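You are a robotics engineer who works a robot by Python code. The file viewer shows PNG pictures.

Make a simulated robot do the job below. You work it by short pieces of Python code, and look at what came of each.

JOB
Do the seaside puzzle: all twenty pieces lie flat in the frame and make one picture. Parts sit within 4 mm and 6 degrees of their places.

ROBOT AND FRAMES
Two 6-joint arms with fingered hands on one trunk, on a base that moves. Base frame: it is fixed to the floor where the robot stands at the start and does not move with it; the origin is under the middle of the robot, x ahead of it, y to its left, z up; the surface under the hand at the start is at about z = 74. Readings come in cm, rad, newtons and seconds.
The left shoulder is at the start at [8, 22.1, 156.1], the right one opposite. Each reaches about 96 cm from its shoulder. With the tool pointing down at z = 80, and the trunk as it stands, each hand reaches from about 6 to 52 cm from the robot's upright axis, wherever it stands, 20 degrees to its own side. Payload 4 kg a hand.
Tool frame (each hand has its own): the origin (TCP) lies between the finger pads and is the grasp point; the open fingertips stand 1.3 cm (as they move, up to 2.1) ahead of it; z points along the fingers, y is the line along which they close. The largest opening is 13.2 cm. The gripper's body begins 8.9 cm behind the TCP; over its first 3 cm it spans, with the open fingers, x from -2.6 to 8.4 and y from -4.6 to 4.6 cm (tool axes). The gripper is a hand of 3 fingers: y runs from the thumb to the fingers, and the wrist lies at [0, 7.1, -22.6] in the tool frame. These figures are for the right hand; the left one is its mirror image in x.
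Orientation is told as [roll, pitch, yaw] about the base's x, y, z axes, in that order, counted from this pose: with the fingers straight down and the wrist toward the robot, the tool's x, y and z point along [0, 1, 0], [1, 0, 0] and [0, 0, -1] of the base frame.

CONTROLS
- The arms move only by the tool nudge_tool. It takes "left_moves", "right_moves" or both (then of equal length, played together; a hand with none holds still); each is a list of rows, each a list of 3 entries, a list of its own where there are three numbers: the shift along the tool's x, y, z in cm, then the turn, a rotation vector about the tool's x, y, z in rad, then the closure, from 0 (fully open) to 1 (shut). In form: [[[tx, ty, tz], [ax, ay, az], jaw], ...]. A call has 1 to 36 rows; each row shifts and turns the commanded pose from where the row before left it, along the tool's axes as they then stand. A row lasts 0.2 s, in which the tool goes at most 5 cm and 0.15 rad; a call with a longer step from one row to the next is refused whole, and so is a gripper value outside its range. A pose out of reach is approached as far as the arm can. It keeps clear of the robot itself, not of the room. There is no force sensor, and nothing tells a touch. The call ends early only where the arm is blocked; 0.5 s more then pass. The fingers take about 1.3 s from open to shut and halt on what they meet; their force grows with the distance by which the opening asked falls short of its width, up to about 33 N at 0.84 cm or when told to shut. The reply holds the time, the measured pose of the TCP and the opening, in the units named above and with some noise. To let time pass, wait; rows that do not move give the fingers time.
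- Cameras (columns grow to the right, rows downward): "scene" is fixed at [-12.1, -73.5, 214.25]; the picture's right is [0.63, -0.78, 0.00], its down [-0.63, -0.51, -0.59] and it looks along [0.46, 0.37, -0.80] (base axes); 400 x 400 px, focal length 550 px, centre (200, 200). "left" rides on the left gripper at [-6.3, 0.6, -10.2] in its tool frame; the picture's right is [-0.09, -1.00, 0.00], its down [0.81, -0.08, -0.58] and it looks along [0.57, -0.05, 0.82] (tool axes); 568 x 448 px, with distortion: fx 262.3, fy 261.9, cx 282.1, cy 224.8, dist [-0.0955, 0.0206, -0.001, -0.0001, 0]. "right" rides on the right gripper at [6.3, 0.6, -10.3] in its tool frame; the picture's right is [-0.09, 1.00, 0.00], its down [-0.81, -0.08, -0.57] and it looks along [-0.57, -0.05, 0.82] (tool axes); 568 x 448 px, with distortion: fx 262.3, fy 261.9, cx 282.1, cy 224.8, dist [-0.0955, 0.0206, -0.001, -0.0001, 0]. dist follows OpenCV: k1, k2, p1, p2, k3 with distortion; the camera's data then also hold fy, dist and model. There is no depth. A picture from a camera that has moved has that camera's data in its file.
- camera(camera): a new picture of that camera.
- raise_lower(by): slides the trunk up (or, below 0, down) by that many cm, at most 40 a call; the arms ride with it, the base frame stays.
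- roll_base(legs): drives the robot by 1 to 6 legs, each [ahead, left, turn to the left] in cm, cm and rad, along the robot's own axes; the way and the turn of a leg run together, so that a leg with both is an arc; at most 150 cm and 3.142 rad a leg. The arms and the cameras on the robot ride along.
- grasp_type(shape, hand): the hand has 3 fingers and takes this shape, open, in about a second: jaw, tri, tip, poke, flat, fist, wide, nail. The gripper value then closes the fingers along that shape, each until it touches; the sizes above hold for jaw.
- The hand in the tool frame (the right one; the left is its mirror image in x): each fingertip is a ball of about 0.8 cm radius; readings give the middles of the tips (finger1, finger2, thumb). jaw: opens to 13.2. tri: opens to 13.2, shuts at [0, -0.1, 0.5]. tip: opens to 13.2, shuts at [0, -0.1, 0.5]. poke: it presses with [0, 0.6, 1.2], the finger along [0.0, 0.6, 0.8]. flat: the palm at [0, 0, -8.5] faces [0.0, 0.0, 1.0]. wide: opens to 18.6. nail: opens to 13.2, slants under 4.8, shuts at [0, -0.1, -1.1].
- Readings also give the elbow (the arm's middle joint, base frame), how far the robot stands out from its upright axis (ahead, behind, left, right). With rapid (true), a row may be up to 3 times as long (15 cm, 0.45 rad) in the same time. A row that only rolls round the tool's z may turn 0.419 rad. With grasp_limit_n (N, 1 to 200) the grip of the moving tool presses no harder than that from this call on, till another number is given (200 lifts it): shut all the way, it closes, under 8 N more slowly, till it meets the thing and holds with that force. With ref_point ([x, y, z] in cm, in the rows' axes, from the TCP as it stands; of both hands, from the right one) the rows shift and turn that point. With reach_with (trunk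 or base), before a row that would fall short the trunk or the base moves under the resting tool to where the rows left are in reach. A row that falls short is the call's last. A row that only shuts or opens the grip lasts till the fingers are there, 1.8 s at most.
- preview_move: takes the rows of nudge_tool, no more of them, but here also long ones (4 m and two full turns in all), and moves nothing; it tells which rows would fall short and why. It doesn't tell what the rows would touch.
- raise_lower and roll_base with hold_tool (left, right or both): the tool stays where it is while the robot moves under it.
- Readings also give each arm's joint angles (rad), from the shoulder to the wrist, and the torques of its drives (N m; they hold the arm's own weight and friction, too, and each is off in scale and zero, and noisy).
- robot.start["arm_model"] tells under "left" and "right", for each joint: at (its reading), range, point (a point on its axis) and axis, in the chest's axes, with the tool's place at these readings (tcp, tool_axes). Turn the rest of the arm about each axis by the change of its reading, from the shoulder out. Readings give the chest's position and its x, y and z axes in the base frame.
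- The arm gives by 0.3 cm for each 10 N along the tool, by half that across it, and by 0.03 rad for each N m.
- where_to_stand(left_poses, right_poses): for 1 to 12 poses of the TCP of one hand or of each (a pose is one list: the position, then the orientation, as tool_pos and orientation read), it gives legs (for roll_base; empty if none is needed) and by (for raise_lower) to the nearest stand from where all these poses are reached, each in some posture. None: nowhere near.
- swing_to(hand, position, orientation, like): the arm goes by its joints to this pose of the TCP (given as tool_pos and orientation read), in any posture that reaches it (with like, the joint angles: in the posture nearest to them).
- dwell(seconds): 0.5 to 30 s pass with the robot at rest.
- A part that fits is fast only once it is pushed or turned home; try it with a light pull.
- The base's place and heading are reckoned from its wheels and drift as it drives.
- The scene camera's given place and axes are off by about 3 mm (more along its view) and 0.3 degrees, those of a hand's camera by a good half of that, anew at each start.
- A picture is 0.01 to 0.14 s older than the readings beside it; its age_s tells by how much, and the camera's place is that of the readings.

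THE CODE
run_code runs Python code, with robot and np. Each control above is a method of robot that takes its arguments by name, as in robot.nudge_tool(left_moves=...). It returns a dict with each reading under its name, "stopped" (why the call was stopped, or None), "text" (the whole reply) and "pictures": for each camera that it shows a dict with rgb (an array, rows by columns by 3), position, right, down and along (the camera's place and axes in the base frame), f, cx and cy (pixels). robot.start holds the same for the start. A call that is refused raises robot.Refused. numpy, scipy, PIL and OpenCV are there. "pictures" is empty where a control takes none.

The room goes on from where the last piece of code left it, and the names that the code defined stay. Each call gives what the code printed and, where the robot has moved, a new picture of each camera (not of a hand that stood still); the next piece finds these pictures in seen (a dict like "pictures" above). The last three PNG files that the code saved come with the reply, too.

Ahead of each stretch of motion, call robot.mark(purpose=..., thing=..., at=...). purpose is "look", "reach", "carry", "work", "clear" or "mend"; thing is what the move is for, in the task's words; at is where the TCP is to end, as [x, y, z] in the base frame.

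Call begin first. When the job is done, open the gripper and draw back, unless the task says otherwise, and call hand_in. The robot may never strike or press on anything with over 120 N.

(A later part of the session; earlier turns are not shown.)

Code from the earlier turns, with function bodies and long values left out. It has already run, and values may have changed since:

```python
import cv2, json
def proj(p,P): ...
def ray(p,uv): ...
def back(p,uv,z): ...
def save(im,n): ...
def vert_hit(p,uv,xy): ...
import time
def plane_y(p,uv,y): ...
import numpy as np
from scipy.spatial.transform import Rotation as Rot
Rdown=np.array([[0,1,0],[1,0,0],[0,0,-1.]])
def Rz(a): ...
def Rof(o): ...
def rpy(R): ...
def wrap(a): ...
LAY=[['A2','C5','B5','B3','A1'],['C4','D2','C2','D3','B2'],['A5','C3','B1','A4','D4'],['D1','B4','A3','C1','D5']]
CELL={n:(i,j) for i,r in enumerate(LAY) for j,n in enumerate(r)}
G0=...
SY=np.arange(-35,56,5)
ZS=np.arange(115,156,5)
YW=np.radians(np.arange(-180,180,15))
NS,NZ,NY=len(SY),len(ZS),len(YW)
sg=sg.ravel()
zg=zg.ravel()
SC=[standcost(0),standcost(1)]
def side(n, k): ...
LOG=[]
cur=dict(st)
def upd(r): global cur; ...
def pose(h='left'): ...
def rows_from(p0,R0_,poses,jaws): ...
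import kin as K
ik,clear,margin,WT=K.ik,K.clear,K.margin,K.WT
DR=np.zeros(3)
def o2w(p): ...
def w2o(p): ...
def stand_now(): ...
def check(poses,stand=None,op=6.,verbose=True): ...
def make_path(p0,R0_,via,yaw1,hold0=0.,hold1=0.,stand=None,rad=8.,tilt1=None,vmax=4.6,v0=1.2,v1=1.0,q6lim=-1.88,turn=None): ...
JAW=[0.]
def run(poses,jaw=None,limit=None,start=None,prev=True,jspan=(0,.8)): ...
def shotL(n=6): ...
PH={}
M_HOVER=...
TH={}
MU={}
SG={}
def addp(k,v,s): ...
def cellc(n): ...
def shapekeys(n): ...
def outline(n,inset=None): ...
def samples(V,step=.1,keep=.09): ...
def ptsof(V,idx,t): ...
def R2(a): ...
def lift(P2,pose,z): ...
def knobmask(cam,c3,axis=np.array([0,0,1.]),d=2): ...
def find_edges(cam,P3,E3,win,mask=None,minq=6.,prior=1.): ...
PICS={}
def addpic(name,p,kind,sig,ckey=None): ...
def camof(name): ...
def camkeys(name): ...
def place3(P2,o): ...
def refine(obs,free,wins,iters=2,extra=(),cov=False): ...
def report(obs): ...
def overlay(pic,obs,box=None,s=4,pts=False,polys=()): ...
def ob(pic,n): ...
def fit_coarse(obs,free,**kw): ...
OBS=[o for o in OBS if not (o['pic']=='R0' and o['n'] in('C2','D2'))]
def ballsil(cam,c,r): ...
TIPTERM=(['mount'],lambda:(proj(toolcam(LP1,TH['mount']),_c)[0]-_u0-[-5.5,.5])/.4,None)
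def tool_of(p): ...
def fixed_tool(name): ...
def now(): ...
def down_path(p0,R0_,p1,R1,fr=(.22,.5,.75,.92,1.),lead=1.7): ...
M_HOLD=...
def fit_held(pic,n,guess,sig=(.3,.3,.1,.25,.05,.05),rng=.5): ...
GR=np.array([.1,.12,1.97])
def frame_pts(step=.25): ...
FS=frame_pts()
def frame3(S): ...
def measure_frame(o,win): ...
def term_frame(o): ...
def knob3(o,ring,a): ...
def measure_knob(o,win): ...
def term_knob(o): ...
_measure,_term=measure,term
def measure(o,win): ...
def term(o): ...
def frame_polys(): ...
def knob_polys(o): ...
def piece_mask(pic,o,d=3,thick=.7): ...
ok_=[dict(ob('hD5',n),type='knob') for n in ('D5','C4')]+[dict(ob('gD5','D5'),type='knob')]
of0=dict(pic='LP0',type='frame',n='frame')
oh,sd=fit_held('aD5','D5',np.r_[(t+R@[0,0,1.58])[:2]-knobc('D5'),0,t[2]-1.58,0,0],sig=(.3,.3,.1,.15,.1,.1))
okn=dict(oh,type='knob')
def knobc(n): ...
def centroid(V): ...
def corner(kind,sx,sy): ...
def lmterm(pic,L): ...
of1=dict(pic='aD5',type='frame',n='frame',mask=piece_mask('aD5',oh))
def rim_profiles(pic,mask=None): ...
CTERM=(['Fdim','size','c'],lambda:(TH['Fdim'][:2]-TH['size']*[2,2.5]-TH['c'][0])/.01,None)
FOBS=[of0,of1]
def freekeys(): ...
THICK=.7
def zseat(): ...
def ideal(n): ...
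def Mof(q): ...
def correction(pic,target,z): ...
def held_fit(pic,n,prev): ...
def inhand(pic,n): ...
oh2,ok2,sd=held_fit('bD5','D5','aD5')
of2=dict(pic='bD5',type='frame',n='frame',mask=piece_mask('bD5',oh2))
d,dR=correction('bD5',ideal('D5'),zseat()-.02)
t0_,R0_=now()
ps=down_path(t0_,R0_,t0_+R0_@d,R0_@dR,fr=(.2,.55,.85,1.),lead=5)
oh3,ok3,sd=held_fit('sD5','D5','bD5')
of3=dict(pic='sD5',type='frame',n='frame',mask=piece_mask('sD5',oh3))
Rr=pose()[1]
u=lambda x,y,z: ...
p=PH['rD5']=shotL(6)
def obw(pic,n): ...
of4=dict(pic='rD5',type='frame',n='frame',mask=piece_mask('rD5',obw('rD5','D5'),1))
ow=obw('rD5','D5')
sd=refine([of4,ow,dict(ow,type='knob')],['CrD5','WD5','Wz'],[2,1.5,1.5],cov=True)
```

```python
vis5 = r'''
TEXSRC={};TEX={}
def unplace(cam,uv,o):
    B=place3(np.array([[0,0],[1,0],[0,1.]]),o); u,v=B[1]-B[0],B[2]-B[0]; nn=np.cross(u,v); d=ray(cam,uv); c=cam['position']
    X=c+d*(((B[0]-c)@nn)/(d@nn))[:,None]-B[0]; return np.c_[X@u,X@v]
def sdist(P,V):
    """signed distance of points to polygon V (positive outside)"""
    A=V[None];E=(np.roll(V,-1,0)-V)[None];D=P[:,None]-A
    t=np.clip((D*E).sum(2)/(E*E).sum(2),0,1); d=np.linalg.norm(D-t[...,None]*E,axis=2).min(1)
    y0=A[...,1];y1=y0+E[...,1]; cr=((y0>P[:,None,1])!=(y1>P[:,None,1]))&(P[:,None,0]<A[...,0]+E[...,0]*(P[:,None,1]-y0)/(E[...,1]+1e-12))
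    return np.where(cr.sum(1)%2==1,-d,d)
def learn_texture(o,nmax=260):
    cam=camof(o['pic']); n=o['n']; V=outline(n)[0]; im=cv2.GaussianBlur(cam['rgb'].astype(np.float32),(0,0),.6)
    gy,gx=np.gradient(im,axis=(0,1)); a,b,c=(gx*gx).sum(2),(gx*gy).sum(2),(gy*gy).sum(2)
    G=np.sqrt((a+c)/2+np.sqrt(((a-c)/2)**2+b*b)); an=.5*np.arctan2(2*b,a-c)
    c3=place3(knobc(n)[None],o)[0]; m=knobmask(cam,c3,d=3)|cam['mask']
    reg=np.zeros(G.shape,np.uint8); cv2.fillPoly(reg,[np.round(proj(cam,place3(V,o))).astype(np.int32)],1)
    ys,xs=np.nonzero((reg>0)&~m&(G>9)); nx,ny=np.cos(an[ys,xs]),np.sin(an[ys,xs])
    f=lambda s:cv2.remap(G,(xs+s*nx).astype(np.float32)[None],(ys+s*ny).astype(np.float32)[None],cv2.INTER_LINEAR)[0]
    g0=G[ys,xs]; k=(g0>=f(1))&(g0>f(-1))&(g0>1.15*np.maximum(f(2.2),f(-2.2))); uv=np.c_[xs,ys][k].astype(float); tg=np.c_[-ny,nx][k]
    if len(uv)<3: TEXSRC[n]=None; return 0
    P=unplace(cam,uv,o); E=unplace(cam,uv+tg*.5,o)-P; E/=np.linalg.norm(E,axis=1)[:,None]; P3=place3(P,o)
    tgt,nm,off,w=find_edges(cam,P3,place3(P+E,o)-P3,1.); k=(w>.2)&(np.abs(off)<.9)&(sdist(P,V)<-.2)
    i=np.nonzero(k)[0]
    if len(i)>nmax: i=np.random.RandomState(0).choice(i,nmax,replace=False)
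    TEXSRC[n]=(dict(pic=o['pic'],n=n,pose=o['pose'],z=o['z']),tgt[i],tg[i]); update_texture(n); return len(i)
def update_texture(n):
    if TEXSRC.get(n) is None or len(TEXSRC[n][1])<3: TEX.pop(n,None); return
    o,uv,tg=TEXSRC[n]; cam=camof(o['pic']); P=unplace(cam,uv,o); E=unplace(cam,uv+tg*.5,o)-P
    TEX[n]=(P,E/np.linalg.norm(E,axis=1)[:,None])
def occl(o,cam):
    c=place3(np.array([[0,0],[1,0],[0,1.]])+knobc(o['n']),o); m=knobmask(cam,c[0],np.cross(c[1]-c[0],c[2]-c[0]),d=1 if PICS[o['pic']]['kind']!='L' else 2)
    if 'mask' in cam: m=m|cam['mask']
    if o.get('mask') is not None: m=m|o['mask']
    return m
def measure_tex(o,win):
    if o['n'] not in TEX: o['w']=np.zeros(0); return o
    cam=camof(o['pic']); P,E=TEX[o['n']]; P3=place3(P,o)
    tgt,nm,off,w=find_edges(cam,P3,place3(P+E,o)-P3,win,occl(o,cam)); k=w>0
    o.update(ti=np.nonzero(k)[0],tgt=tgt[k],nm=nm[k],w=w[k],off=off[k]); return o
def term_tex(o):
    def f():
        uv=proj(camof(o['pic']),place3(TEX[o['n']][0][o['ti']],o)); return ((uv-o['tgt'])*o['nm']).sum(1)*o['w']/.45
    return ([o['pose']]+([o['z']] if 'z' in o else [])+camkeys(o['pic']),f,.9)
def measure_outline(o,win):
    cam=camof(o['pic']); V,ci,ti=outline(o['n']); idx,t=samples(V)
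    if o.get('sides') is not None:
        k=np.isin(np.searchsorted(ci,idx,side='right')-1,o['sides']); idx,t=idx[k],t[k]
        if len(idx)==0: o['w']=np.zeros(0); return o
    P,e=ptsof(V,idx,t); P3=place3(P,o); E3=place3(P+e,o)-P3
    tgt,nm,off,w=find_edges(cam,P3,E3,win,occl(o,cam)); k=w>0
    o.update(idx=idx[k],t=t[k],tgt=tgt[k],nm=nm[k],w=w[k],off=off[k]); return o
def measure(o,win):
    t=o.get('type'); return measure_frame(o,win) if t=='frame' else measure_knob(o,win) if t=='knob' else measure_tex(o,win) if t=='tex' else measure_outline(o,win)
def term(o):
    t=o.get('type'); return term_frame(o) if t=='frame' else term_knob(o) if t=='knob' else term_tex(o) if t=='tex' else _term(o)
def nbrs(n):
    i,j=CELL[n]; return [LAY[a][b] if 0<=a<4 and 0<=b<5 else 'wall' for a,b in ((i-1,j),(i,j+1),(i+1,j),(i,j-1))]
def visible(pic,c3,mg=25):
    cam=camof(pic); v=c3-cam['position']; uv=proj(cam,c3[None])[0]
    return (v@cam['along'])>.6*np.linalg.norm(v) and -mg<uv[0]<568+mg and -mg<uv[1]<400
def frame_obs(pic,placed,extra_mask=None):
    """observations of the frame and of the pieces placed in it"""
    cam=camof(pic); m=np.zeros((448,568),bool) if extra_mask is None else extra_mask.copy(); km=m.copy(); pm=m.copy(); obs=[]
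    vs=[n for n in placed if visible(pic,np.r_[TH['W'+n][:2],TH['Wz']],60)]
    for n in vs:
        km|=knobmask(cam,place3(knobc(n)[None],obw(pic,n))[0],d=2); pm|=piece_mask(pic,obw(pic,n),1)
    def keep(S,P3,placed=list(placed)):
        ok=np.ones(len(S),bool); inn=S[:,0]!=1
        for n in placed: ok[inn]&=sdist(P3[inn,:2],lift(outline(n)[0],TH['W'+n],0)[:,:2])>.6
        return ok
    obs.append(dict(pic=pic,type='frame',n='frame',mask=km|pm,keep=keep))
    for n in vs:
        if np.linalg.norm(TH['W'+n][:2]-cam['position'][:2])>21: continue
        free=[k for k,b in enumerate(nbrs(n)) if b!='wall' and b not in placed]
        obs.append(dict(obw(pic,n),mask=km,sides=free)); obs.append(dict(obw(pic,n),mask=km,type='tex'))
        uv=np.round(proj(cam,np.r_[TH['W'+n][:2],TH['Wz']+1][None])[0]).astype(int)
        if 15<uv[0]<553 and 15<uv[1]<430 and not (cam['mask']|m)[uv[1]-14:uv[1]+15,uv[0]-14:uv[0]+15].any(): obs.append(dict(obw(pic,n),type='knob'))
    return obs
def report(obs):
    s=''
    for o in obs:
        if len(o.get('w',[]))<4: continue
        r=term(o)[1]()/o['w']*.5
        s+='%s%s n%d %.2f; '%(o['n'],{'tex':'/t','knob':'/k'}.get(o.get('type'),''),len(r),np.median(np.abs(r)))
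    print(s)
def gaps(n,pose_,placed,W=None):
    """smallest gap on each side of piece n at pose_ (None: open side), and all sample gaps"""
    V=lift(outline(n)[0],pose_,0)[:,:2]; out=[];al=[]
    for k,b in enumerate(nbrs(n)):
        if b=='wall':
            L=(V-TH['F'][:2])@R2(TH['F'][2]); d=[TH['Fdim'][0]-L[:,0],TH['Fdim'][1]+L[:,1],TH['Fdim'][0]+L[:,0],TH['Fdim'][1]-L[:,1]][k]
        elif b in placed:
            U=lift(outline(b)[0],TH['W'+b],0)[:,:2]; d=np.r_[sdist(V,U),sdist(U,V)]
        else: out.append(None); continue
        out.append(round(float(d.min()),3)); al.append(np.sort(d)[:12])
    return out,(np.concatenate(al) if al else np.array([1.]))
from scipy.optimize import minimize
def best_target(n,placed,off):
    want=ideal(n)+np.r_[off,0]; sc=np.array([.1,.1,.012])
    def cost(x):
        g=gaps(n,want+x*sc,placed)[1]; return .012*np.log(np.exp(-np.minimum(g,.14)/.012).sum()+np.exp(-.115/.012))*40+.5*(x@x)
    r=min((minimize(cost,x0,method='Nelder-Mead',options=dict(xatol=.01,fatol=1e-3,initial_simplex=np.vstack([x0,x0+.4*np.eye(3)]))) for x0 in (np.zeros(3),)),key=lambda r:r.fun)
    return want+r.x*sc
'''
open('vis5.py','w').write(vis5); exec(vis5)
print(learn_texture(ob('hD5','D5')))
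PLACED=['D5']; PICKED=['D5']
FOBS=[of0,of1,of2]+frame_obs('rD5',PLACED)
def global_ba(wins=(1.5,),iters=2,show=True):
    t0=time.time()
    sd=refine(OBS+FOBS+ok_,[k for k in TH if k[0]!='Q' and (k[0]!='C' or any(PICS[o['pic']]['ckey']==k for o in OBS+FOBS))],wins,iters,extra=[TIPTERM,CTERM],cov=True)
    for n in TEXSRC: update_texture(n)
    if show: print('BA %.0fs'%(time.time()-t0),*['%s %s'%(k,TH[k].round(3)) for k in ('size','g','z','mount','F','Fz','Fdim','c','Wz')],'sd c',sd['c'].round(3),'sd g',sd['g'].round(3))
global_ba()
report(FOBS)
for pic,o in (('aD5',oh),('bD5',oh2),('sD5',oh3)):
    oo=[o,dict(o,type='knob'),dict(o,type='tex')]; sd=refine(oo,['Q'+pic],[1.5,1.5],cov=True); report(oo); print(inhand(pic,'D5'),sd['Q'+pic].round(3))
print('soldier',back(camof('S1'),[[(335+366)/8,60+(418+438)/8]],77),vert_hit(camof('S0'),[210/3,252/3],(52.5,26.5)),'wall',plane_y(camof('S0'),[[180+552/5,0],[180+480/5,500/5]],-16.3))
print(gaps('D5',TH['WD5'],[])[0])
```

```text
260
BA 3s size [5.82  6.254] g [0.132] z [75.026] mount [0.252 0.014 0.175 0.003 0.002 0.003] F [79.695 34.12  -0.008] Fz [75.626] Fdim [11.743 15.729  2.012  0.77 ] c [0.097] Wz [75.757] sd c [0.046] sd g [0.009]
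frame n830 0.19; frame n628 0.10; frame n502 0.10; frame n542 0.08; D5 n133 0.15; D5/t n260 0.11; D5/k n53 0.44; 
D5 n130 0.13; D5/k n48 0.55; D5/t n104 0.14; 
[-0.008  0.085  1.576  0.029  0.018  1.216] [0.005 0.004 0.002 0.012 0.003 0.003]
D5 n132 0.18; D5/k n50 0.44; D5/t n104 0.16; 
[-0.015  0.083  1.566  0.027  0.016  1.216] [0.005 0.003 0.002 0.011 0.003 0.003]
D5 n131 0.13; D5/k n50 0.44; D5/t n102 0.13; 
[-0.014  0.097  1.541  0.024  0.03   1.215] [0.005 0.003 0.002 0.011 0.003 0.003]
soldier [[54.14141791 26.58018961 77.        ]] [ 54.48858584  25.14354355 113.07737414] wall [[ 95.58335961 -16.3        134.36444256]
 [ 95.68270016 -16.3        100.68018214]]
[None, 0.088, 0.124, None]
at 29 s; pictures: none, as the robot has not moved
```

```python
K.SOL[:]=[54.0,26.3]
s=stand_now(); HD=s[2]; BX=8.2; OFF=Rz(HD)@np.array([7.41,22.12,0]); print(s,s[:2]+OFF[:2])
def pose_cost(stand,p,yaw,up):
    R=Rof([0,0,yaw]); c=0
    for dz in (0,up):
        pp=p+np.array([0,0,dz]); r=ik('left',stand,pp,R)
        if r is None: return np.inf,None
        q,P=r; mg=margin(q).min()
        if P['D']>70.4 or mg<0.1 or abs(q[4])<0.4: return np.inf,None
        cl=clear('left',stand,P,pp,R,4)
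        if cl[0]<3.2 or cl[1]<3 or cl[2]<3 or cl[3]<0: return np.inf,None
        c+=max(0,P['D']-68.5)*.5+max(0,.2-mg)*6+max(0,5-cl[0])*.7+max(0,5-cl[1])*.3+max(0,.7-abs(q[4]))*2
        if dz==0:q0=q
    return c,q0
def knob_tray(n): return lift(knobc(n)[None],TH['P'+n],TH['z'][0])[0]
def tables(names):
    T={}
    for n in names:
        pc=np.r_[ideal(n)[:2],77.7]; pp=knob_tray(n)+[0,0,2]; dl=ideal(n)[2]-TH['P'+n][2]; out=[]
        for p,d,up_ in ((pp,dl,6),(pc,0,6)):
            A=np.full((len(SY),len(ZS),len(YW)),np.inf);Q=np.zeros(A.shape)
            for a,s_ in enumerate(SY):
                for b,z in enumerate(ZS):
                    if np.linalg.norm(p+[0,0,22.6]-np.array([BX+OFF[0],s_,z]))>78: continue
                    for c,y in enumerate(YW):
                        A[a,b,c],q=pose_cost((BX,s_-OFF[1],HD,z),p,y-d,up_)
                        if q is not None: Q[a,b,c]=q[5]
            out.append((A,Q))
        T[n]=out
    return T
CX=[ideal(LAY[i][2])[0] for i in range(4)];CY=[ideal(LAY[1][j])[1] for j in range(5)]
TT=tables([n for n in G0 if n!='D5'])
def dp(order,T,s0,z0,q0,sd0=False):
    prev=dict(s=np.array([np.argmin(np.abs(sg-s0)+np.abs(zg-z0))]),y=np.array([0]),q=np.array([q0]),sd=np.array([sd0])); V=np.zeros(1); bp=[]
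    for n in order:
        for k in (0,1):
            A,Q=T[n][k];A=A.reshape(-1,NY);Q=Q.reshape(-1,NY); sd=side(n,k)
            s,y=np.argwhere(np.isfinite(A)).T; c_=dict(s=s,y=y,q=Q[s,y],sd=sd[s])
            cr=prev['sd'][:,None]!=c_['sd'][None]
            C=np.where(cr,SC[1][prev['s']][:,s],SC[0][prev['s']][:,s])+np.abs(prev['q'][:,None]-c_['q'][None])*.7
            if k==1: C=np.where(prev['y'][:,None]==y[None],C,np.inf)
            C=C+V[:,None]; b=C.argmin(0); V=C.min(0)+A[s,y]; bp.append((c_,b)); prev=c_
    i=V.argmin(); tot=V[i]; out=[]
    for c_,b in bp[::-1]:
        out.append((int(sg[c_['s'][i]]),int(zg[c_['s'][i]]),round(np.degrees(YW[c_['y'][i]])),round(np.degrees(c_['q'][i])),int(c_['sd'][i]))); i=b[i]
    return tot,out[::-1]
import itertools
def valid(order,placed):
    P=set(placed)
    for n in order:
        i,j=CELL[n]
        if (i<3 and LAY[i+1][j] not in P) or (j<4 and LAY[i][j+1] not in P): return False
        P.add(n)
    return True
order=[LAY[i][j] for j in (4,3,2,1,0) for i in (3,2,1,0)][1:]
q7=cur['left_joint angles'][6]
best,pl=dp(order,TT,-5,145,q7); print(best); t0=time.time(); rs=np.random.RandomState(1)
while time.time()-t0<100:
    o2=list(order); a=rs.randint(len(o2)); x=o2.pop(a); o2.insert(int(np.clip(a+rs.randint(-5,6),0,len(o2))),x)
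    if o2==order or not valid(o2,PLACED): continue
    t_,p_=dp(o2,TT,-5,145,q7)
    if t_<best-.01: best,pl,order=t_,p_,o2
print(best); PLAN={}
for k,n in enumerate(order): print(n,CELL[n],pl[2*k],pl[2*k+1]); PLAN[n]=(pl[2*k],pl[2*k+1])
```

```text
[  8.04      -10.42       -1.0099498 145.08     ] [30.71273274 -4.92912664]
215.8276113904255
198.85839909550802
D4 (2, 4) (-5, 145, -75, 67, 0) (-5, 145, -75, -86, 0)
B2 (1, 4) (-5, 145, -120, 69, 0) (-5, 145, -120, -125, 0)
C1 (3, 3) (-5, 155, -45, 40, 0) (-5, 145, -45, -69, 0)
A1 (0, 4) (-5, 145, 105, -61, 0) (-5, 125, 105, 79, 0)
A4 (2, 3) (-5, 135, -45, 75, 0) (-5, 135, -45, -75, 0)
D3 (1, 3) (-5, 140, -165, -93, 0) (-10, 140, -165, 144, 0)
A3 (3, 2) (-10, 140, -60, 164, 0) (-10, 140, -60, -89, 0)
B3 (0, 3) (-10, 140, -120, 87, 0) (-10, 130, -120, -142, 0)
B1 (2, 2) (-10, 130, -60, -145, 0) (-10, 130, -60, -95, 0)
B4 (3, 1) (-10, 155, 120, -109, 0) (30, 155, 120, 76, 1)
D1 (3, 0) (30, 155, 135, 81, 0) (30, 155, 135, 80, 1)
C3 (2, 1) (0, 155, -135, 62, 0) (45, 155, -135, -94, 1)
C2 (1, 2) (-5, 155, -105, -40, 0) (-5, 135, -105, -127, 0)
B5 (0, 2) (-5, 135, -120, -64, 0) (-5, 130, -120, -143, 0)
A5 (2, 0) (-5, 130, 165, -148, 0) (30, 155, 165, 108, 1)
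D2 (1, 1) (30, 150, -120, 102, 0) (45, 150, -120, -86, 1)
C5 (0, 1) (-20, 155, -150, -78, 0) (45, 145, -150, -123, 1)
C4 (1, 0) (-10, 155, -150, -72, 0) (35, 150, -150, -145, 1)
A2 (0, 0) (35, 125, 105, -117, 0) (35, 135, 105, 85, 1)
at 29 s; pictures: none, as the robot has not moved
```

```python
pipe = r'''
NAME={'A2':'sun corner piece','C5':'sun rays piece','B5':'cloud and rainbow piece','B3':'rainbow top piece','A1':'lighthouse top corner piece',
'C4':'boat bow piece','D2':'sail piece','C2':'whale spout piece','D3':'sky and sea piece','B2':'lighthouse foot piece',
'A5':'orange fish piece','C3':'whale head piece','B1':'whale body piece','A4':'whale tail piece','D4':'tail fin piece',
'D1':'bottom left corner piece','B4':'starfish piece','A3':'shell piece','C1':'pink fish piece','D5':'bottom right corner piece'}
def mark(purpose,n,at): robot.mark(purpose=purpose,thing='puzzle: '+NAME[n],at=[round(float(v),1) for v in at])
def newpic(name,mask,nshots=6,loose=False):
    k=0;base=name
    while name in PICS: k+=1; name=base+'_%d'%k
    p=shotL(nshots); p['mask']=mask; PH[name]=p
    addpic(name,p,'L',[.6,.6,.12,.003,.003,.012] if loose else [.2,.2,.12,.003,.003,.005])
    c=p['tcp']; MU['C'+name][:2]=(o2w(c)-c)[:2]; MU['C'+name][5]=DR[2]; TH['C'+name][:]=MU['C'+name]; TH['C'+name][2]=-.08
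    return name
def set_drift(pic,wy=.5):
    d=TH['C'+pic]; c=PICS[pic]['tcp']; DR[2]+=wy*(d[5]-DR[2]); DR[:2]=(c+d[:3]-Rz(DR[2])@c)[:2]
def coarse_cam(pic,P3,E3,z,rng=1.2,arng=.02,step=.08,mask=None):
    cam=camof(pic); c=PICS[pic]['tcp']+TH['C'+pic][:3]; uv=proj(cam,P3); ui=np.round(uv).astype(int)
    k=(uv[:,0]>5)&(uv[:,0]<562)&(uv[:,1]>5)&(uv[:,1]<400)&(np.linalg.norm(P3[:,:2]-c[:2],axis=1)<26)&(((P3-cam['position'])@cam['along'])>.6*np.linalg.norm(P3-cam['position'],axis=1))
    P=P3[k,:2]-c[:2]; E=E3[k,:2]; s=1/step; half=np.abs(P).max()+rng+1; n=int(2*half*s); g=(np.arange(n)-(n-1)/2)/s; A,B=np.meshgrid(g,g,indexing='ij')
    uv=proj(cam,np.c_[A.ravel()+c[0],B.ravel()+c[1],np.full(n*n,z)]).reshape(n,n,2).astype(np.float32)
    im=cv2.remap(cv2.GaussianBlur(cam['rgb'].astype(np.float32),(0,0),.8),uv[...,0],uv[...,1],cv2.INTER_LINEAR,borderMode=cv2.BORDER_REPLICATE)
    m=(cam['mask'] if mask is None else cam['mask']|mask).astype(np.float32); ok=cv2.remap(m,uv[...,0],uv[...,1],cv2.INTER_LINEAR,borderValue=1)<.1
    ga,gb=np.gradient(im,axis=(0,1)); Jaa=(ga*ga).sum(2)*ok;Jbb=(gb*gb).sum(2)*ok;Jab=(ga*gb).sum(2)*ok
    kk=int(rng*s); da,db=np.meshgrid(np.arange(-kk,kk+1),np.arange(-kk,kk+1),indexing='ij'); best=(-1,)
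    for a in np.arange(-arng,arng+1e-6,.005):
        Q=P@R2(a).T; N=np.c_[-E[:,1],E[:,0]]@R2(a).T; I=np.round(Q*s+(n-1)/2).astype(int); ia=I[:,0,None,None]+da; ib=I[:,1,None,None]+db
        v=np.sqrt(np.maximum(0,Jaa[ia,ib]*N[:,0,None,None]**2+Jbb[ia,ib]*N[:,1,None,None]**2+2*Jab[ia,ib]*(N[:,0]*N[:,1])[:,None,None]))
        sc=(v**.8).mean(0); u=np.unravel_index(sc.argmax(),sc.shape)
        if sc[u]>best[0]: best=(sc[u],da[u]/s,db[u]/s,a)
    sc,a_,b_,an=best; TH['C'+pic][:2]-=R2(-an)@[a_,b_]; TH['C'+pic][5]-=an
    return np.round([a_,b_,an,sc],3)
def show_path(ps,op,need=3.,stand=None):
    assert ps is not None,'no path'
    c=check(ps,stand,op=op); assert c['cl'][0]>need and c['cl'][1]>2.5 and c['cl'][2]>2.5 and c['mg'].min()>.03,'path too close'
    return c
def pick_yaw(n,yaw_place): return wrap(yaw_place-(ideal(n)[2]-TH['P'+n][2])-DR[2])
def hover_of(n,h=6.4): return w2o(knob_tray(n)+[0,0,h])
def reach(n,yaw_place,via=None,zt=84.,go=True,**kw):
    t,R=now(); h=hover_of(n)
    via=[[t[0],t[1],max(zt,t[2])],[h[0],h[1],zt]] if via is None else via
    ps=make_path(t,R,list(via)+[h],pick_yaw(n,yaw_place),hold0=max(0,80.5-t[2]),hold1=1.,**kw); show_path(ps,6); print('tilt %.2f'%make_path.tilt)
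    if go: mark('reach',n,h-[0,0,4.4]); run(ps,.55,start=(t,R),jspan=(0,.5))
    return ps
def look_pick(n,loose=False,ba=True):
    pic=newpic('h'+n,M_HOVER,8,loose); cam=camof(pic); ck='C'+pic
    vs=[m for m in G0 if m not in PICKED and visible(pic,knob_tray(m),10) and np.linalg.norm(knob_tray(m)[:2]-cam['position'][:2])<24]
    known=[m for m in vs if any(o['n']==m and o['pic'][0]!='S' for o in OBS)] or vs
    P3=[];E3=[]
    for m in known:
        V=outline(m)[0]; P,e=ptsof(V,*samples(V,.2)); o=ob(pic,m); P3.append(place3(P,o)); E3.append(place3(P+e,o)-P3[-1])
    c0=coarse_cam(pic,np.vstack(P3),np.vstack(E3),TH['z'][0],rng=1.5 if loose else .8)
    obs=[]
    for m in vs:
        o=ob(pic,m); measure(o,3)
        if len(o['w'])>60 or m==n: obs.append(o)
    new=[o for o in obs if not any(q['n']==o['n'] and q['pic'][0]!='S' for q in OBS)]
    old=[o for o in obs if o not in new]
    if old: refine(old,[ck],[3,2])
    for o in new: print('new',o['n'],fit_coarse([o],['P'+o['n']],rng=.8,arng=.1))
    refine(obs,[ck]+['P'+o['n'] for o in new],[3,2])
    sk=[k for o in obs for k in shapekeys(o['n']) if k[0] in 'NHV']; sk=list(dict.fromkeys(sk))
    OBS.extend(obs)
    rel=[o for o in OBS if o['n'] in set(q['n'] for q in obs)|set(b for q in obs for b in nbrs(q['n']))]
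    refine(rel,[ck]+sk+['P'+o['n'] for o in obs],[2.5])
    kn=dict(ob(pic,n),type='knob'); refine([kn],['K'+n],[2.5,1.5]); ok_.append(kn)
    if ba: global_ba()
    print(pic,'coarse',c0,'C',TH[ck].round(3),'tex',learn_texture(ob(pic,n)),'K',TH['K'+n].round(2)); report(obs+[kn]); set_drift(pic)
    t,R=fixed_tool(pic); print('knob in tool',(R.T@(knob_tray(n)-t)).round(2))
    save(overlay(pic,[o for o in obs if o['n']==n],(170,60,390,250),4,polys=knob_polys(ob(pic,n))),'o1.png')
    return pic
def grasp(n,pic,limit=8):
    t,R=fixed_tool(pic); t0,R0=now(); Rg=Rof([0,0,rpy(R)[2]]); tg=knob_tray(n)-Rg@GR
    d=R.T@(tg-t); ps=down_path(t0,R0,t0+R0@d,R0@(R.T@Rg)); show_path(ps,4)
    rows=rows_from(t0,R0,ps,np.linspace(JAW[0],.76,len(ps)+1)[1:])+[[[0,0,0],[0,0,0],.8],[[0,0,0],[0,0,0],1.],[[0,0,0],[0,0,0],1.]]
    r=upd(robot.nudge_tool(left_moves=rows,grasp_limit_n=limit)); JAW[0]=1.; PICKED.append(n)
    print('t',cur['t'],'grip',cur['left_opening'],cur['left_fingertips'],'torques',cur['left_joint torques'][1],cur['left_joint torques'][3])
    # the piece as it should now sit in the hand
    HELD.update(n=n,M=Rg.T@Rz(TH['P'+n][2]),c=Rg.T@(np.r_[TH['P'+n][:2],TH['z']]-tg)-[.1,.05,0])
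    assert .3<cur['left_opening']<1.6
HELD={}
def place_pose(n,h,target=None):
    """tool pose (odometry frame) that holds the piece h above its seat"""
    tg=ideal(n)+np.r_[COMMON,0] if target is None else target
    R=Rz(tg[2])@HELD['M'].T; t=np.r_[tg[:2],TH['Wz'][0]+h]-R@HELD['c']; return w2o(t+[0,0,.08]),Rz(-DR[2])@R
def carry(n,via=None,zt=84.5,go=True,**kw):
    t,R=now(); h,Rh=place_pose(n,2.7)
    via=[[t[0],t[1],max(zt,t[2])],[h[0],h[1],zt]] if via is None else via
    ps=make_path(t,R,list(via)+[h],rpy(Rh)[2],hold0=max(0,79.5-t[2]),hold1=1.,**kw); show_path(ps,1.5); print('tilt %.2f'%make_path.tilt)
    if go: mark('carry',n,h-[0,0,2.7]); run(ps,start=(t,R))
    return ps
def q_from_held(pic):
    t,R=fixed_tool(pic); c=t+R@HELD['c']; M=R@HELD['M']; ax=np.cross([0,0,1],M[:,2])
    return np.r_[c[:2],Rot.from_matrix(Rot.from_rotvec(-ax).as_matrix()@M).as_rotvec()[2],c[2],ax[:2]]
def look_place(n,tag,first=False,loose=False,wide=False,keep=False):
    pic=newpic(tag+n,M_HOLD,6,loose); ck='C'+pic; qk='Q'+pic
    addp(qk,q_from_held(pic),(.3,.3,.1,.2 if first or wide else .06,.06,.06)); o=dict(pic=pic,n=n,pose=qk); oo=[o,dict(o,type='tex'),dict(o,type='knob')]
    if first or wide:
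        c1=fit_coarse([o],[qk],rng=.45,arng=.16); refine(oo,[qk],[4,3]); 
    else: c1=None
    refine(oo,[qk],[3,2,1.5])
    def keepheld():
        t,R=fixed_tool(pic); q=TH[qk]; HELD.update(M=R.T@Mof(q),c=R.T@(np.array([q[0],q[1],q[3]])-t))
    keepheld(); pm=piece_mask(pic,o,3)
    P3,E3,_=frame3(FS[FS[:,0]<2]); P3=[P3[::2]];E3=[E3[::2]]
    for m in PLACED:
        if m in TEX: P3.append(place3(TEX[m][0][::3],obw(pic,m))); E3.append(place3(TEX[m][0][::3]+TEX[m][1][::3],obw(pic,m))-P3[-1])
    c0=coarse_cam(pic,np.vstack(P3),np.vstack(E3),TH['Fz'][0]+.05,rng=1.6 if loose else .6,arng=.025 if loose else .01,mask=pm)
    obs=frame_obs(pic,PLACED,pm); refine(obs,[ck],[3,2])
    obs=frame_obs(pic,PLACED,pm); wk=list(dict.fromkeys(q['pose'] for q in obs if 'pose' in q))
    for k in wk: MU[k]=TH[k].copy(); SG[k][:]=WSIG.get(k,[.015,.015,.002])
    sd=refine(obs,[ck]+wk,[2.5,1.5,1.5],cov=True)
    for k in wk:
        if np.abs((TH[k]-MU[k])*[1,1,4]).max()>.03: print('moved',k,(TH[k]-MU[k]).round(3))
        WSIG[k]=np.maximum(np.minimum(SG[k],sd[k]*2),[.015,.015,.002])
    TH[qk][:]=MU[qk][:]=q_from_held(pic); SG[qk][3]=.08; sq=refine(oo,[qk],[1.5],cov=True)[qk]; keepheld(); set_drift(pic)
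    if keep: FOBS.extend(obs)
    q=TH[qk]; tg=best_target(n,PLACED,COMMON); HELD['target']=tg; HELD['pic']=pic; HELD['obs']=obs
    report(oo+obs); print(pic,'coarse',c0,c1,'C',TH[ck].round(3),'sd',sd[ck][[0,1,2,5]].round(3),'inhand',inhand(pic,n))
    print('  off target',(q[:3]-tg).round(3),'height',round(q[3]-TH['Wz'][0],2),'tilt',q[4:].round(3),'target-ideal',(tg-ideal(n)).round(3),'gaps now',gaps(n,q[:3],PLACED)[0],'at target',gaps(n,tg,PLACED)[0])
    polys=frame_polys()[:2]+knob_polys(o)[2:]+[(lift(outline(m)[0],TH['W'+m],TH['Wz'][0]),(255,255,0)) for m in PLACED if visible(pic,np.r_[TH['W'+m][:2],TH['Wz']],0)]
    save(overlay(pic,[o],(90,0,490,320),3,polys=polys),'o2.png')
    return pic
WSIG={}
def lower(n,h,fr,lead):
    d,dR=correction(HELD['pic'],HELD['target'],TH['Wz'][0]+h); t,R=now()
    ps=down_path(t,R,t+R@d,R@dR,fr=fr,lead=lead); show_path(ps,1.5,2.); run(ps,start=(t,R),prev=False)
    print('  torques',cur['left_joint torques'][1],cur['left_joint torques'][3])
def release(n,top=4.2):
    q=TH['Q'+HELD['pic']]; addp('W'+n,q[:3],[.08,.08,.01]); WSIG['W'+n]=[.08,.08,.01]; PLACED.append(n)
    t,R=pose(); mark('clear',n,t+[0,0,top]); u=lambda z:(R.T@np.array([0,0,z])).round(3).tolist(); Z=[0,0,0]
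    upd(robot.nudge_tool(left_moves=[[Z,Z,.82],[u(.3),Z,.78],[u(.9),Z,.76],[u(1.6),Z,.66],[u(top-2.8),Z,.55]])); JAW[0]=.55
def look_placed(n,keep=True):
    pic=newpic('r'+n,M_HOVER,6); ck='C'+pic; others=[m for m in PLACED if m!=n]
    P3,E3,_=frame3(FS[FS[:,0]<2]); P3=[P3[::2]];E3=[E3[::2]]
    for m in PLACED:
        if m in TEX: P3.append(place3(TEX[m][0][::3],obw(pic,m))); E3.append(place3(TEX[m][0][::3]+TEX[m][1][::3],obw(pic,m))-P3[-1])
    coarse_cam(pic,np.vstack(P3),np.vstack(E3),TH['Fz'][0]+.05,rng=.5,arng=.01)
    obs=frame_obs(pic,PLACED); refine([o for o in obs if o['n']!=n],[ck],[3,2])
    obs=frame_obs(pic,PLACED); wk=list(dict.fromkeys(q['pose'] for q in obs if 'pose' in q))
    for k in wk: MU[k]=TH[k].copy(); SG[k][:]=[.08,.08,.01] if k[1:]==n or k[1:] in nbrs(n) else WSIG.get(k,[.015,.015,.002])
    sd=refine(obs,[ck]+wk,[3,2,1.5,1.5],cov=True)
    for k in wk:
        if np.abs((TH[k]-MU[k])*[1,1,4]).max()>.03: print('moved',k,(TH[k]-MU[k]).round(3))
        WSIG[k]=np.maximum(np.minimum(SG[k],sd[k]*2),[.015,.015,.002])
    addp('Qflat',np.r_[TH['W'+n],TH['Wz'],0,0],[.3,.3,.1,.3,.1,.1]); oo=[dict(o,pose='Qflat') for o in obs if o['n']==n]; s2=refine(oo,['Qflat'],[2,1.5],cov=True)['Qflat']
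    report(obs); set_drift(pic); print(pic,'C',TH[ck].round(3),'piece-ideal',(TH['W'+n]-ideal(n)).round(3),'height %.2f+-%.2f'%(TH['Qflat'][3]-TH['Wz'][0],s2[3]),'tilt',TH['Qflat'][4:].round(3),'gaps',gaps(n,TH['W'+n],others)[0])
    save(overlay(pic,[],(110,0,470,300),3.5),'o3.png'); return pic,obs
'''
open('pipe.py','w').write(pipe); exec(pipe)
COMMON=np.array([-.02,-.04]); DR[:]=0
reach('D4',np.radians(-75)); pic=look_pick('D4')
```

```text
n 18 D 61.1 margins [0.4  0.79 0.56 2.2  0.14 1.38] clear [ 4.6 16.1 21.  -5.1] dq 0.22 q6max -1.50 q end [ 0.12  0.06  1.51  0.66 -1.83  1.25]
tilt 0.46
t 33.7 at [ 49.36 -38.22  81.1 ] err [ 0.16 -0.14 -0.33] [0.005 0.002 0.005] open 5.85 chest z 145.02
BA 3s size [5.815 6.25 ] g [0.133] z [75.071] mount [0.245 0.018 0.155 0.003 0.002 0.003] F [79.684 34.109 -0.008] Fz [75.645] Fdim [11.741 15.726  2.01   0.77 ] c [0.106] Wz [75.79] sd c [0.045] sd g [0.008]
hD4 coarse [-0.4    0.     0.    11.897] C [ 0.371  0.052 -0.128 -0.001  0.001  0.   ] tex 220 K [0.01 0.  ]
C4 n242 0.11; D3 n281 0.10; D4 n275 0.19; D4/k n54 0.14; 
knob in tool [ 0.19 -0.41  6.12]
at 34 s; pictures: scene, left, o1.png
```

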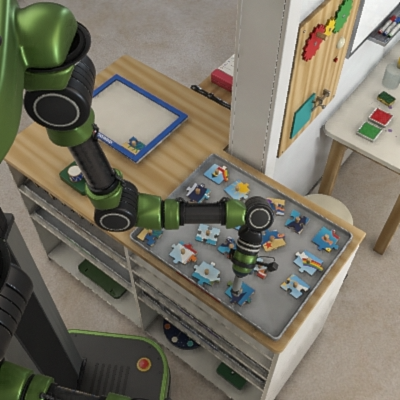

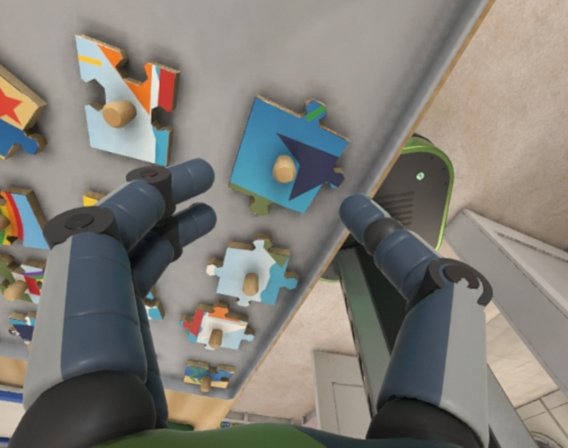

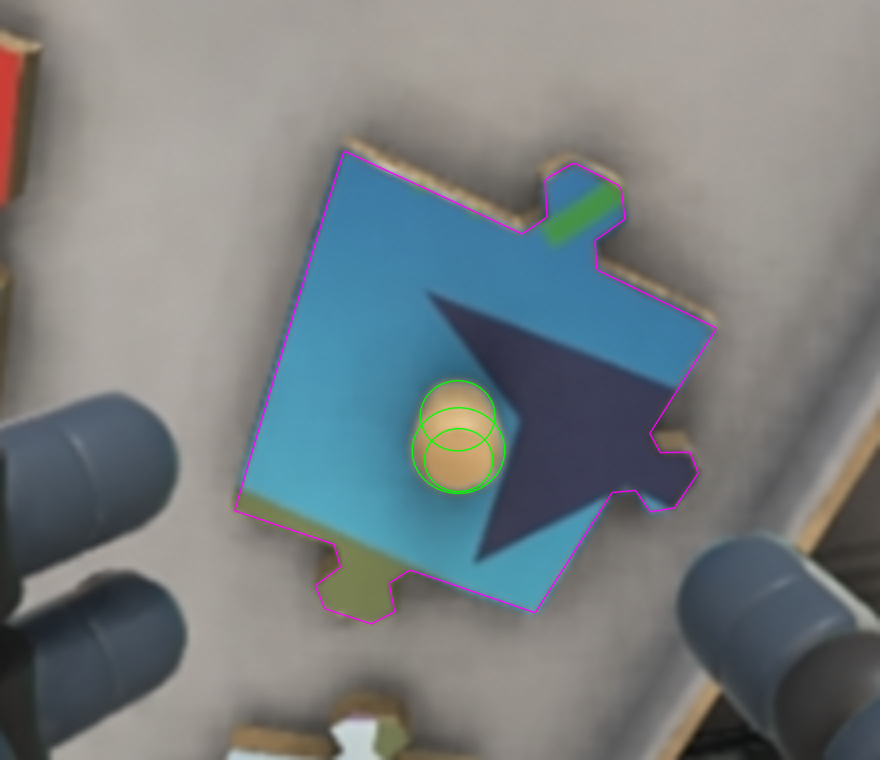

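```python
grasp('D4',pic)
carry('D4'); pic=look_place('D4','a',first=True,keep=True); print(cur['left_fingertips'])
```

```text
n 5 D 60.4 margins [1.76 1.21 1.09 2.21 0.21 1.76] clear [27.9 32.8 16.7  2.6] dq 0.03 q6max -1.72 q end [ 0.11  0.07  1.37  0.64 -1.72  1.18]
t 37.2 grip 0.2 [[-1.24, 1.2, 0.6], [1.27, 0.82, 0.49], [-0.02, -0.84, 0.38]] torques 7.75 7.67
Traceback (most recent call last):
  File "code46", line 2, in <module>
    grasp('D4',pic)
    ~~~~~^^^^^^^^^^
AssertionError
at 37 s; pictures: scene, left
```

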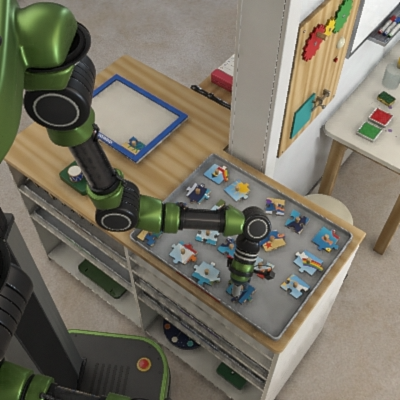

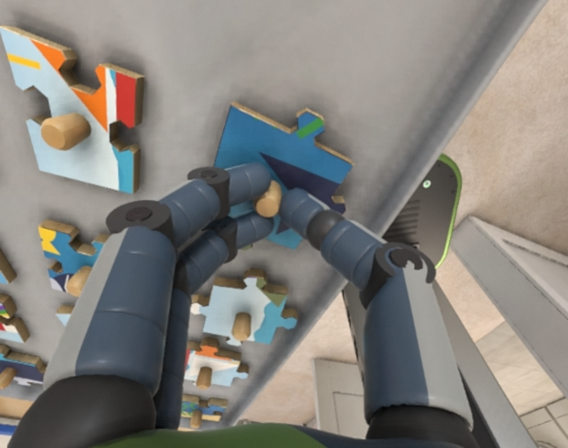

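```python
def look_hand(n,tag='g'):
    pic=newpic(tag+n,M_HOLD,4); qk='Q'+pic
    addp(qk,q_from_held(pic),(.3,.3,.1,.2,.15,.15)); o=dict(pic=pic,n=n,pose=qk); oo=[o,dict(o,type='tex'),dict(o,type='knob')]
    fit_coarse([o],[qk],rng=.5,arng=.16); refine(oo,[qk],[5,4,3,2,1.5]); report(oo); print('inhand',inhand(pic,n))
    t,R=fixed_tool(pic); q=TH[qk]; HELD.update(M=R.T@Mof(q),c=R.T@(np.array([q[0],q[1],q[3]])-t))
    save(overlay(pic,[o],(180,80,390,270),5,polys=knob_polys(o)),'o1.png'); return pic
pg=look_hand('D4'); print(cur['left_tool_pos'],tool_of(PICS[pg])[0])
```

```text
D4 n148 0.31; D4/t n109 0.09; D4/k n53 0.20; 
inhand [ 0.01   0.4    1.86   0.026 -0.003  1.279]
[49.09, -38.07, 77.22] [ 49.05248526 -38.19767666  77.13376012]
at 37 s; pictures: o1.png
```

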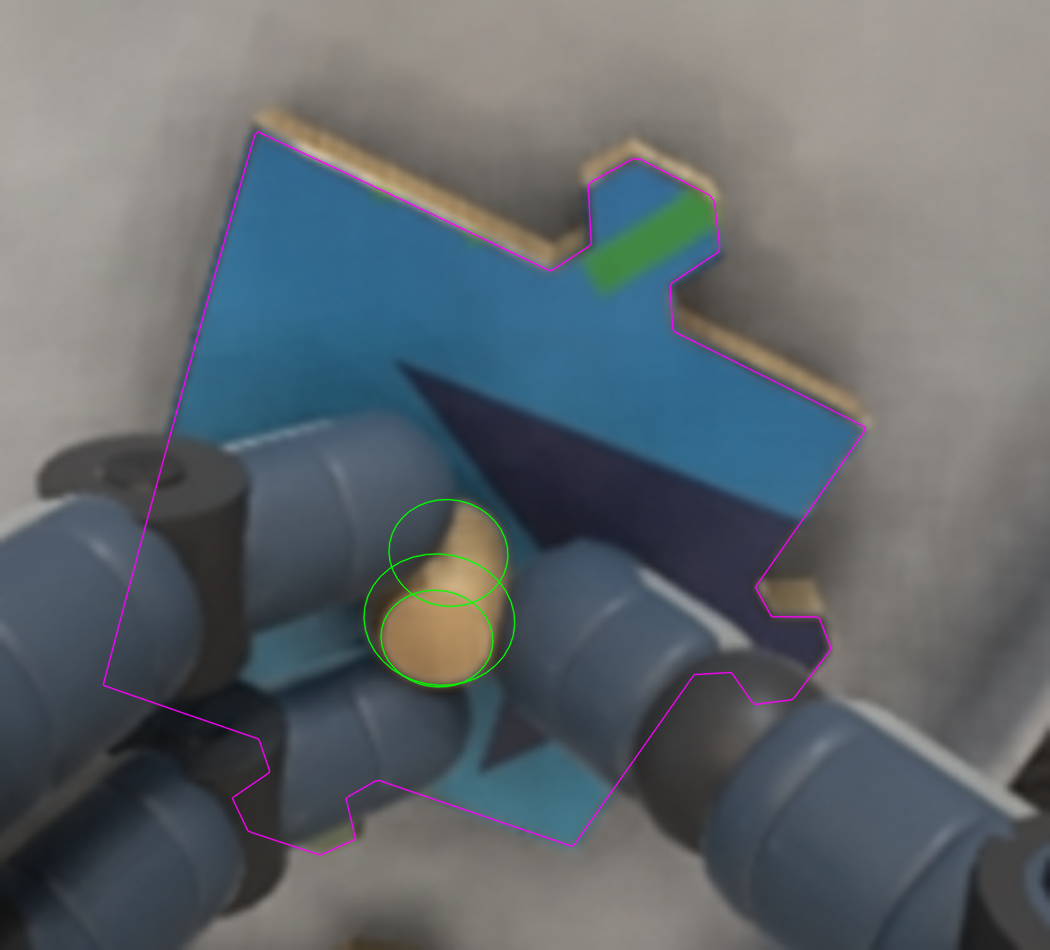

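```python
pipe=pipe.replace("    assert .3<cur['left_opening']<1.6\n","    look_hand(n); assert abs(HELD['c'][2]-1.9)<.4\n"); _H=dict(HELD); _W=dict(WSIG); exec(pipe); HELD.update(_H); WSIG.update(_W)
pipe=pipe.replace("HELD={}\n","").replace("WSIG={}\n","")
carry('D4'); pic=look_place('D4','a',first=True,keep=True); print(cur['left_fingertips'])
```

```text
n 20 D 66.4 margins [0.46 0.81 0.57 2.15 0.15 1.42] clear [10.1 11.4 18.3 -3.9] dq 0.21 q6max -1.38 q end [ 1.41  0.4   1.01 -0.71 -1.38 -1.56]
tilt 0.50
t 42.5 at [76.22 21.95 79.98] err [ 0.09  0.07 -0.44] [-0.003  0.002 -0.003] open 0.21 chest z 145.02
D4 n143 0.27; D4/t n108 0.15; D4/k n47 0.36; frame n475 0.12; D5 n95 0.27; D5/t n251 0.12; D5/k n56 0.53; 
aD4 coarse [ 0.24   0.08   0.01  10.444] [array([ 0.07, -0.07, -0.04,  9.09])] C [ 0.1    0.021  0.066  0.001 -0.    -0.001] sd [0.008 0.006 0.007 0.001] inhand [ 0.034  0.496  1.807  0.033 -0.021  1.225]
  off target [-0.244 -0.053 -0.058] height 2.53 tilt [ 0.031 -0.017] target-ideal [-0.025 -0.051  0.003] gaps now [None, -0.094, -0.153, None] at target [None, 0.108, 0.116, None]
[[-1.2, 1.12, 0.52], [1.19, 0.72, 0.35], [0.12, -0.79, 0.37]]
at 43 s; pictures: scene, left, o2.png
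```

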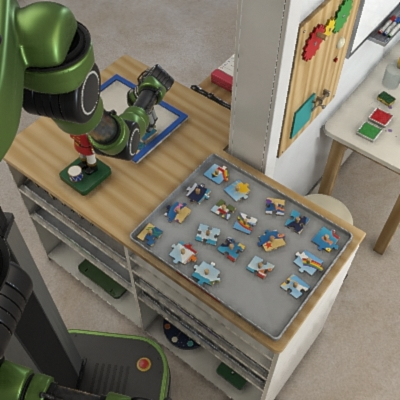

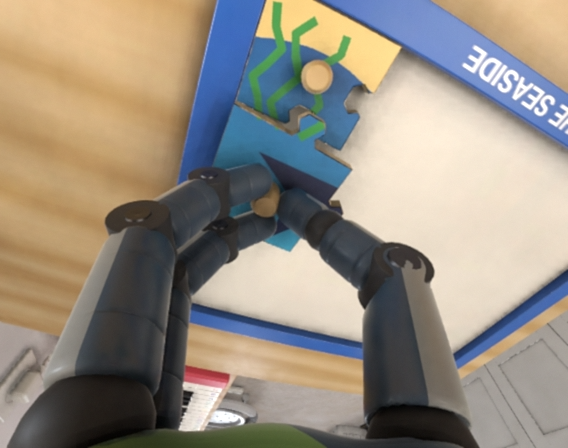

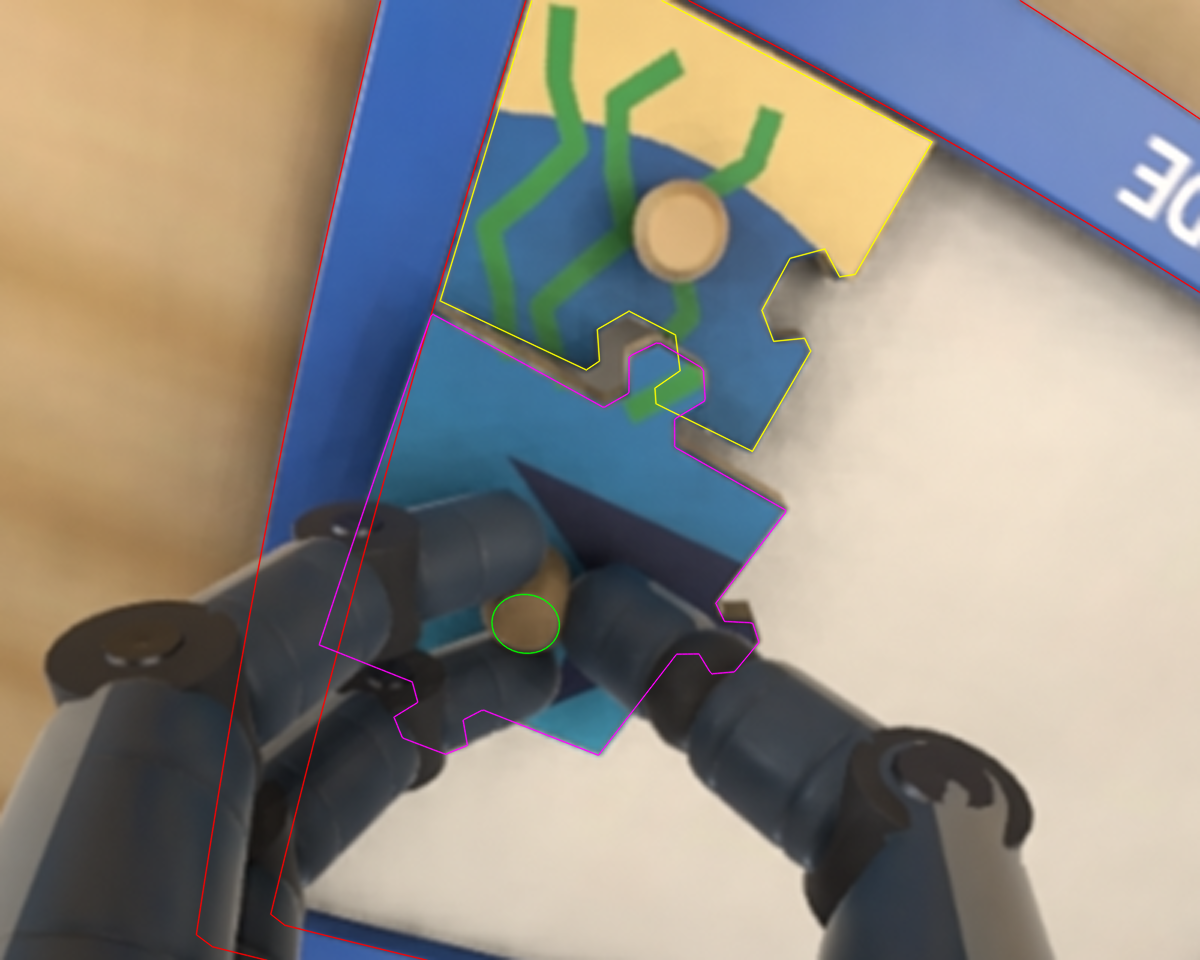

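```python
lower('D4',.92,(.3,.62,.87,1.),1.7); pic=look_place('D4','b')
```

```text
n 4 D 68.5 margins [0.45 1.58 0.81 2.16 0.63 1.47] clear [10.4 13.5 18.2 12.8] dq 0.06 q6max -1.36 q end [ 1.42  0.47  0.85 -0.69 -1.36 -1.48]
t 43.7 at [76.26 22.08 78.37] err [-0.08  0.09 -0.07] [-0.003  0.003  0.004] open 0.2 chest z 145.02
  torques 15.48 7.53
D4 n141 0.24; D4/t n108 0.13; D4/k n48 0.28; frame n437 0.10; D5 n70 0.31; D5/t n244 0.15; D5/k n56 0.50; 
bD4 coarse [ 0.08  -0.08   0.    11.321] None C [ 0.044  0.09   0.001  0.003  0.002 -0.   ] sd [0.007 0.005 0.006 0.001] inhand [ 0.02   0.506  1.8    0.03  -0.021  1.218]
  off target [-0.083  0.013 -0.003] height 0.92 tilt [-0.007  0.004] target-ideal [-0.018 -0.051  0.003] gaps now [None, 0.129, 0.053, None] at target [None, 0.108, 0.116, None]
at 44 s; pictures: scene, left, o2.png
```

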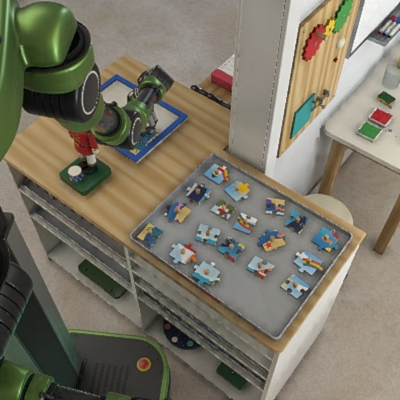

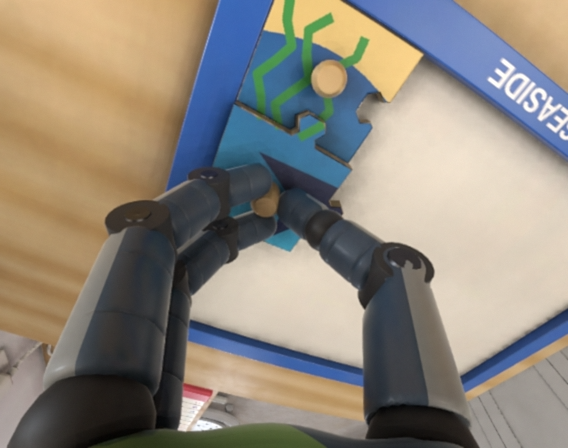

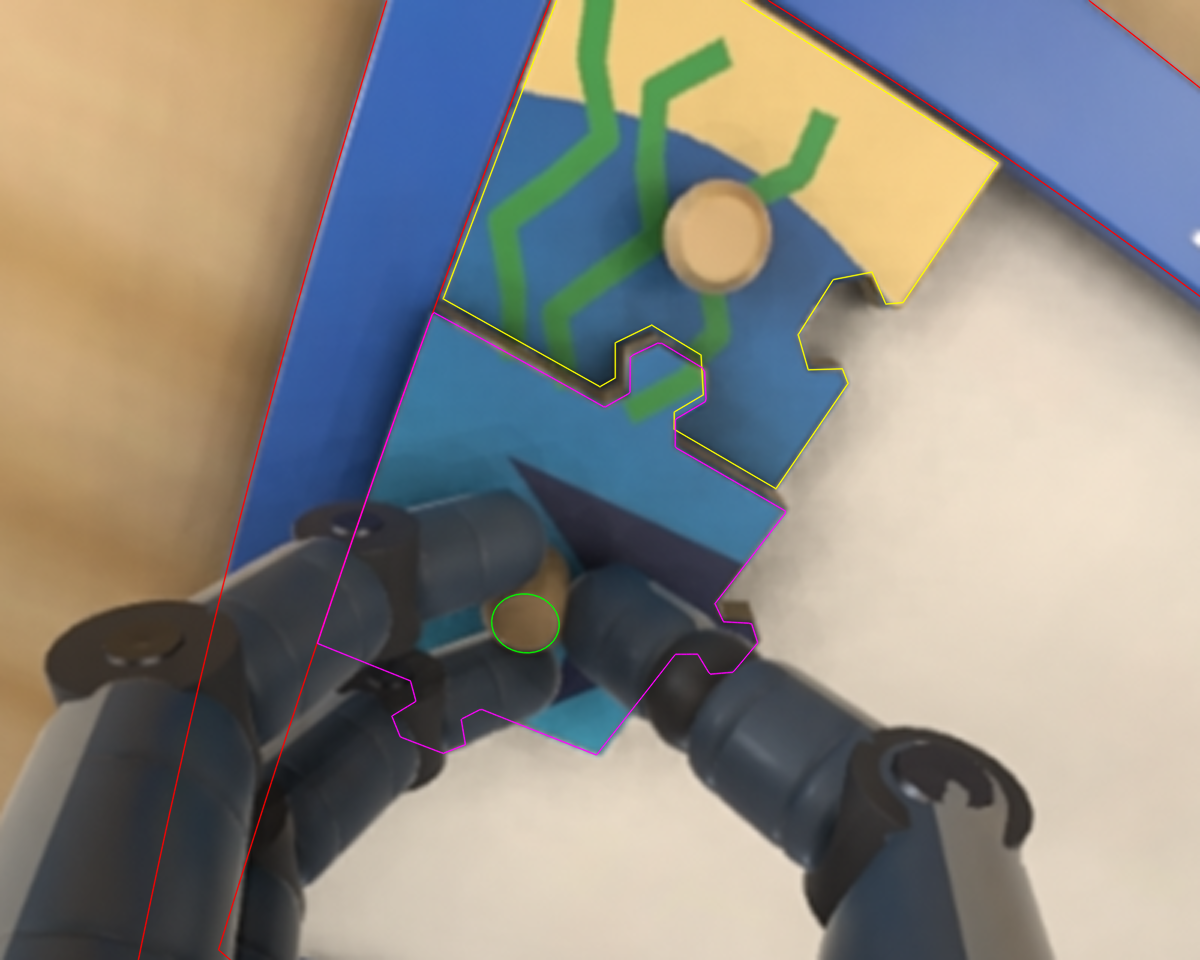

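```python
lower('D4',.03,(.1,.35,.7,1.),10); pic=look_place('D4','s')
```

```text
n 4 D 69.1 margins [0.45 1.62 0.76 2.16 0.65 1.53] clear [10.3 13.5 17.3 13.6] dq 0.02 q6max -1.33 q end [ 1.42  0.48  0.79 -0.7  -1.33 -1.45]
t 44.8 at [76.39 22.04 77.52] err [-0.02  0.11 -0.09] [-0.    -0.001 -0.005] open 0.2 chest z 145.02
  torques 14.87 7.25
D4 n141 0.32; D4/t n106 0.12; D4/k n48 0.23; frame n424 0.10; D5 n66 0.24; D5/t n239 0.17; D5/k n56 0.57; 
sD4 coarse [-0.08   0.16   0.005 11.668] None C [ 0.126 -0.044  0.022  0.001  0.004 -0.   ] sd [0.006 0.005 0.006 0.001] inhand [ 0.023  0.515  1.801  0.02  -0.022  1.218]
  off target [-0.036 -0.015 -0.002] height 0.05 tilt [-0.012 -0.002] target-ideal [-0.016 -0.044  0.003] gaps now [None, 0.107, 0.096, None] at target [None, 0.114, 0.121, None]
at 45 s; pictures: scene, left, o2.png
```

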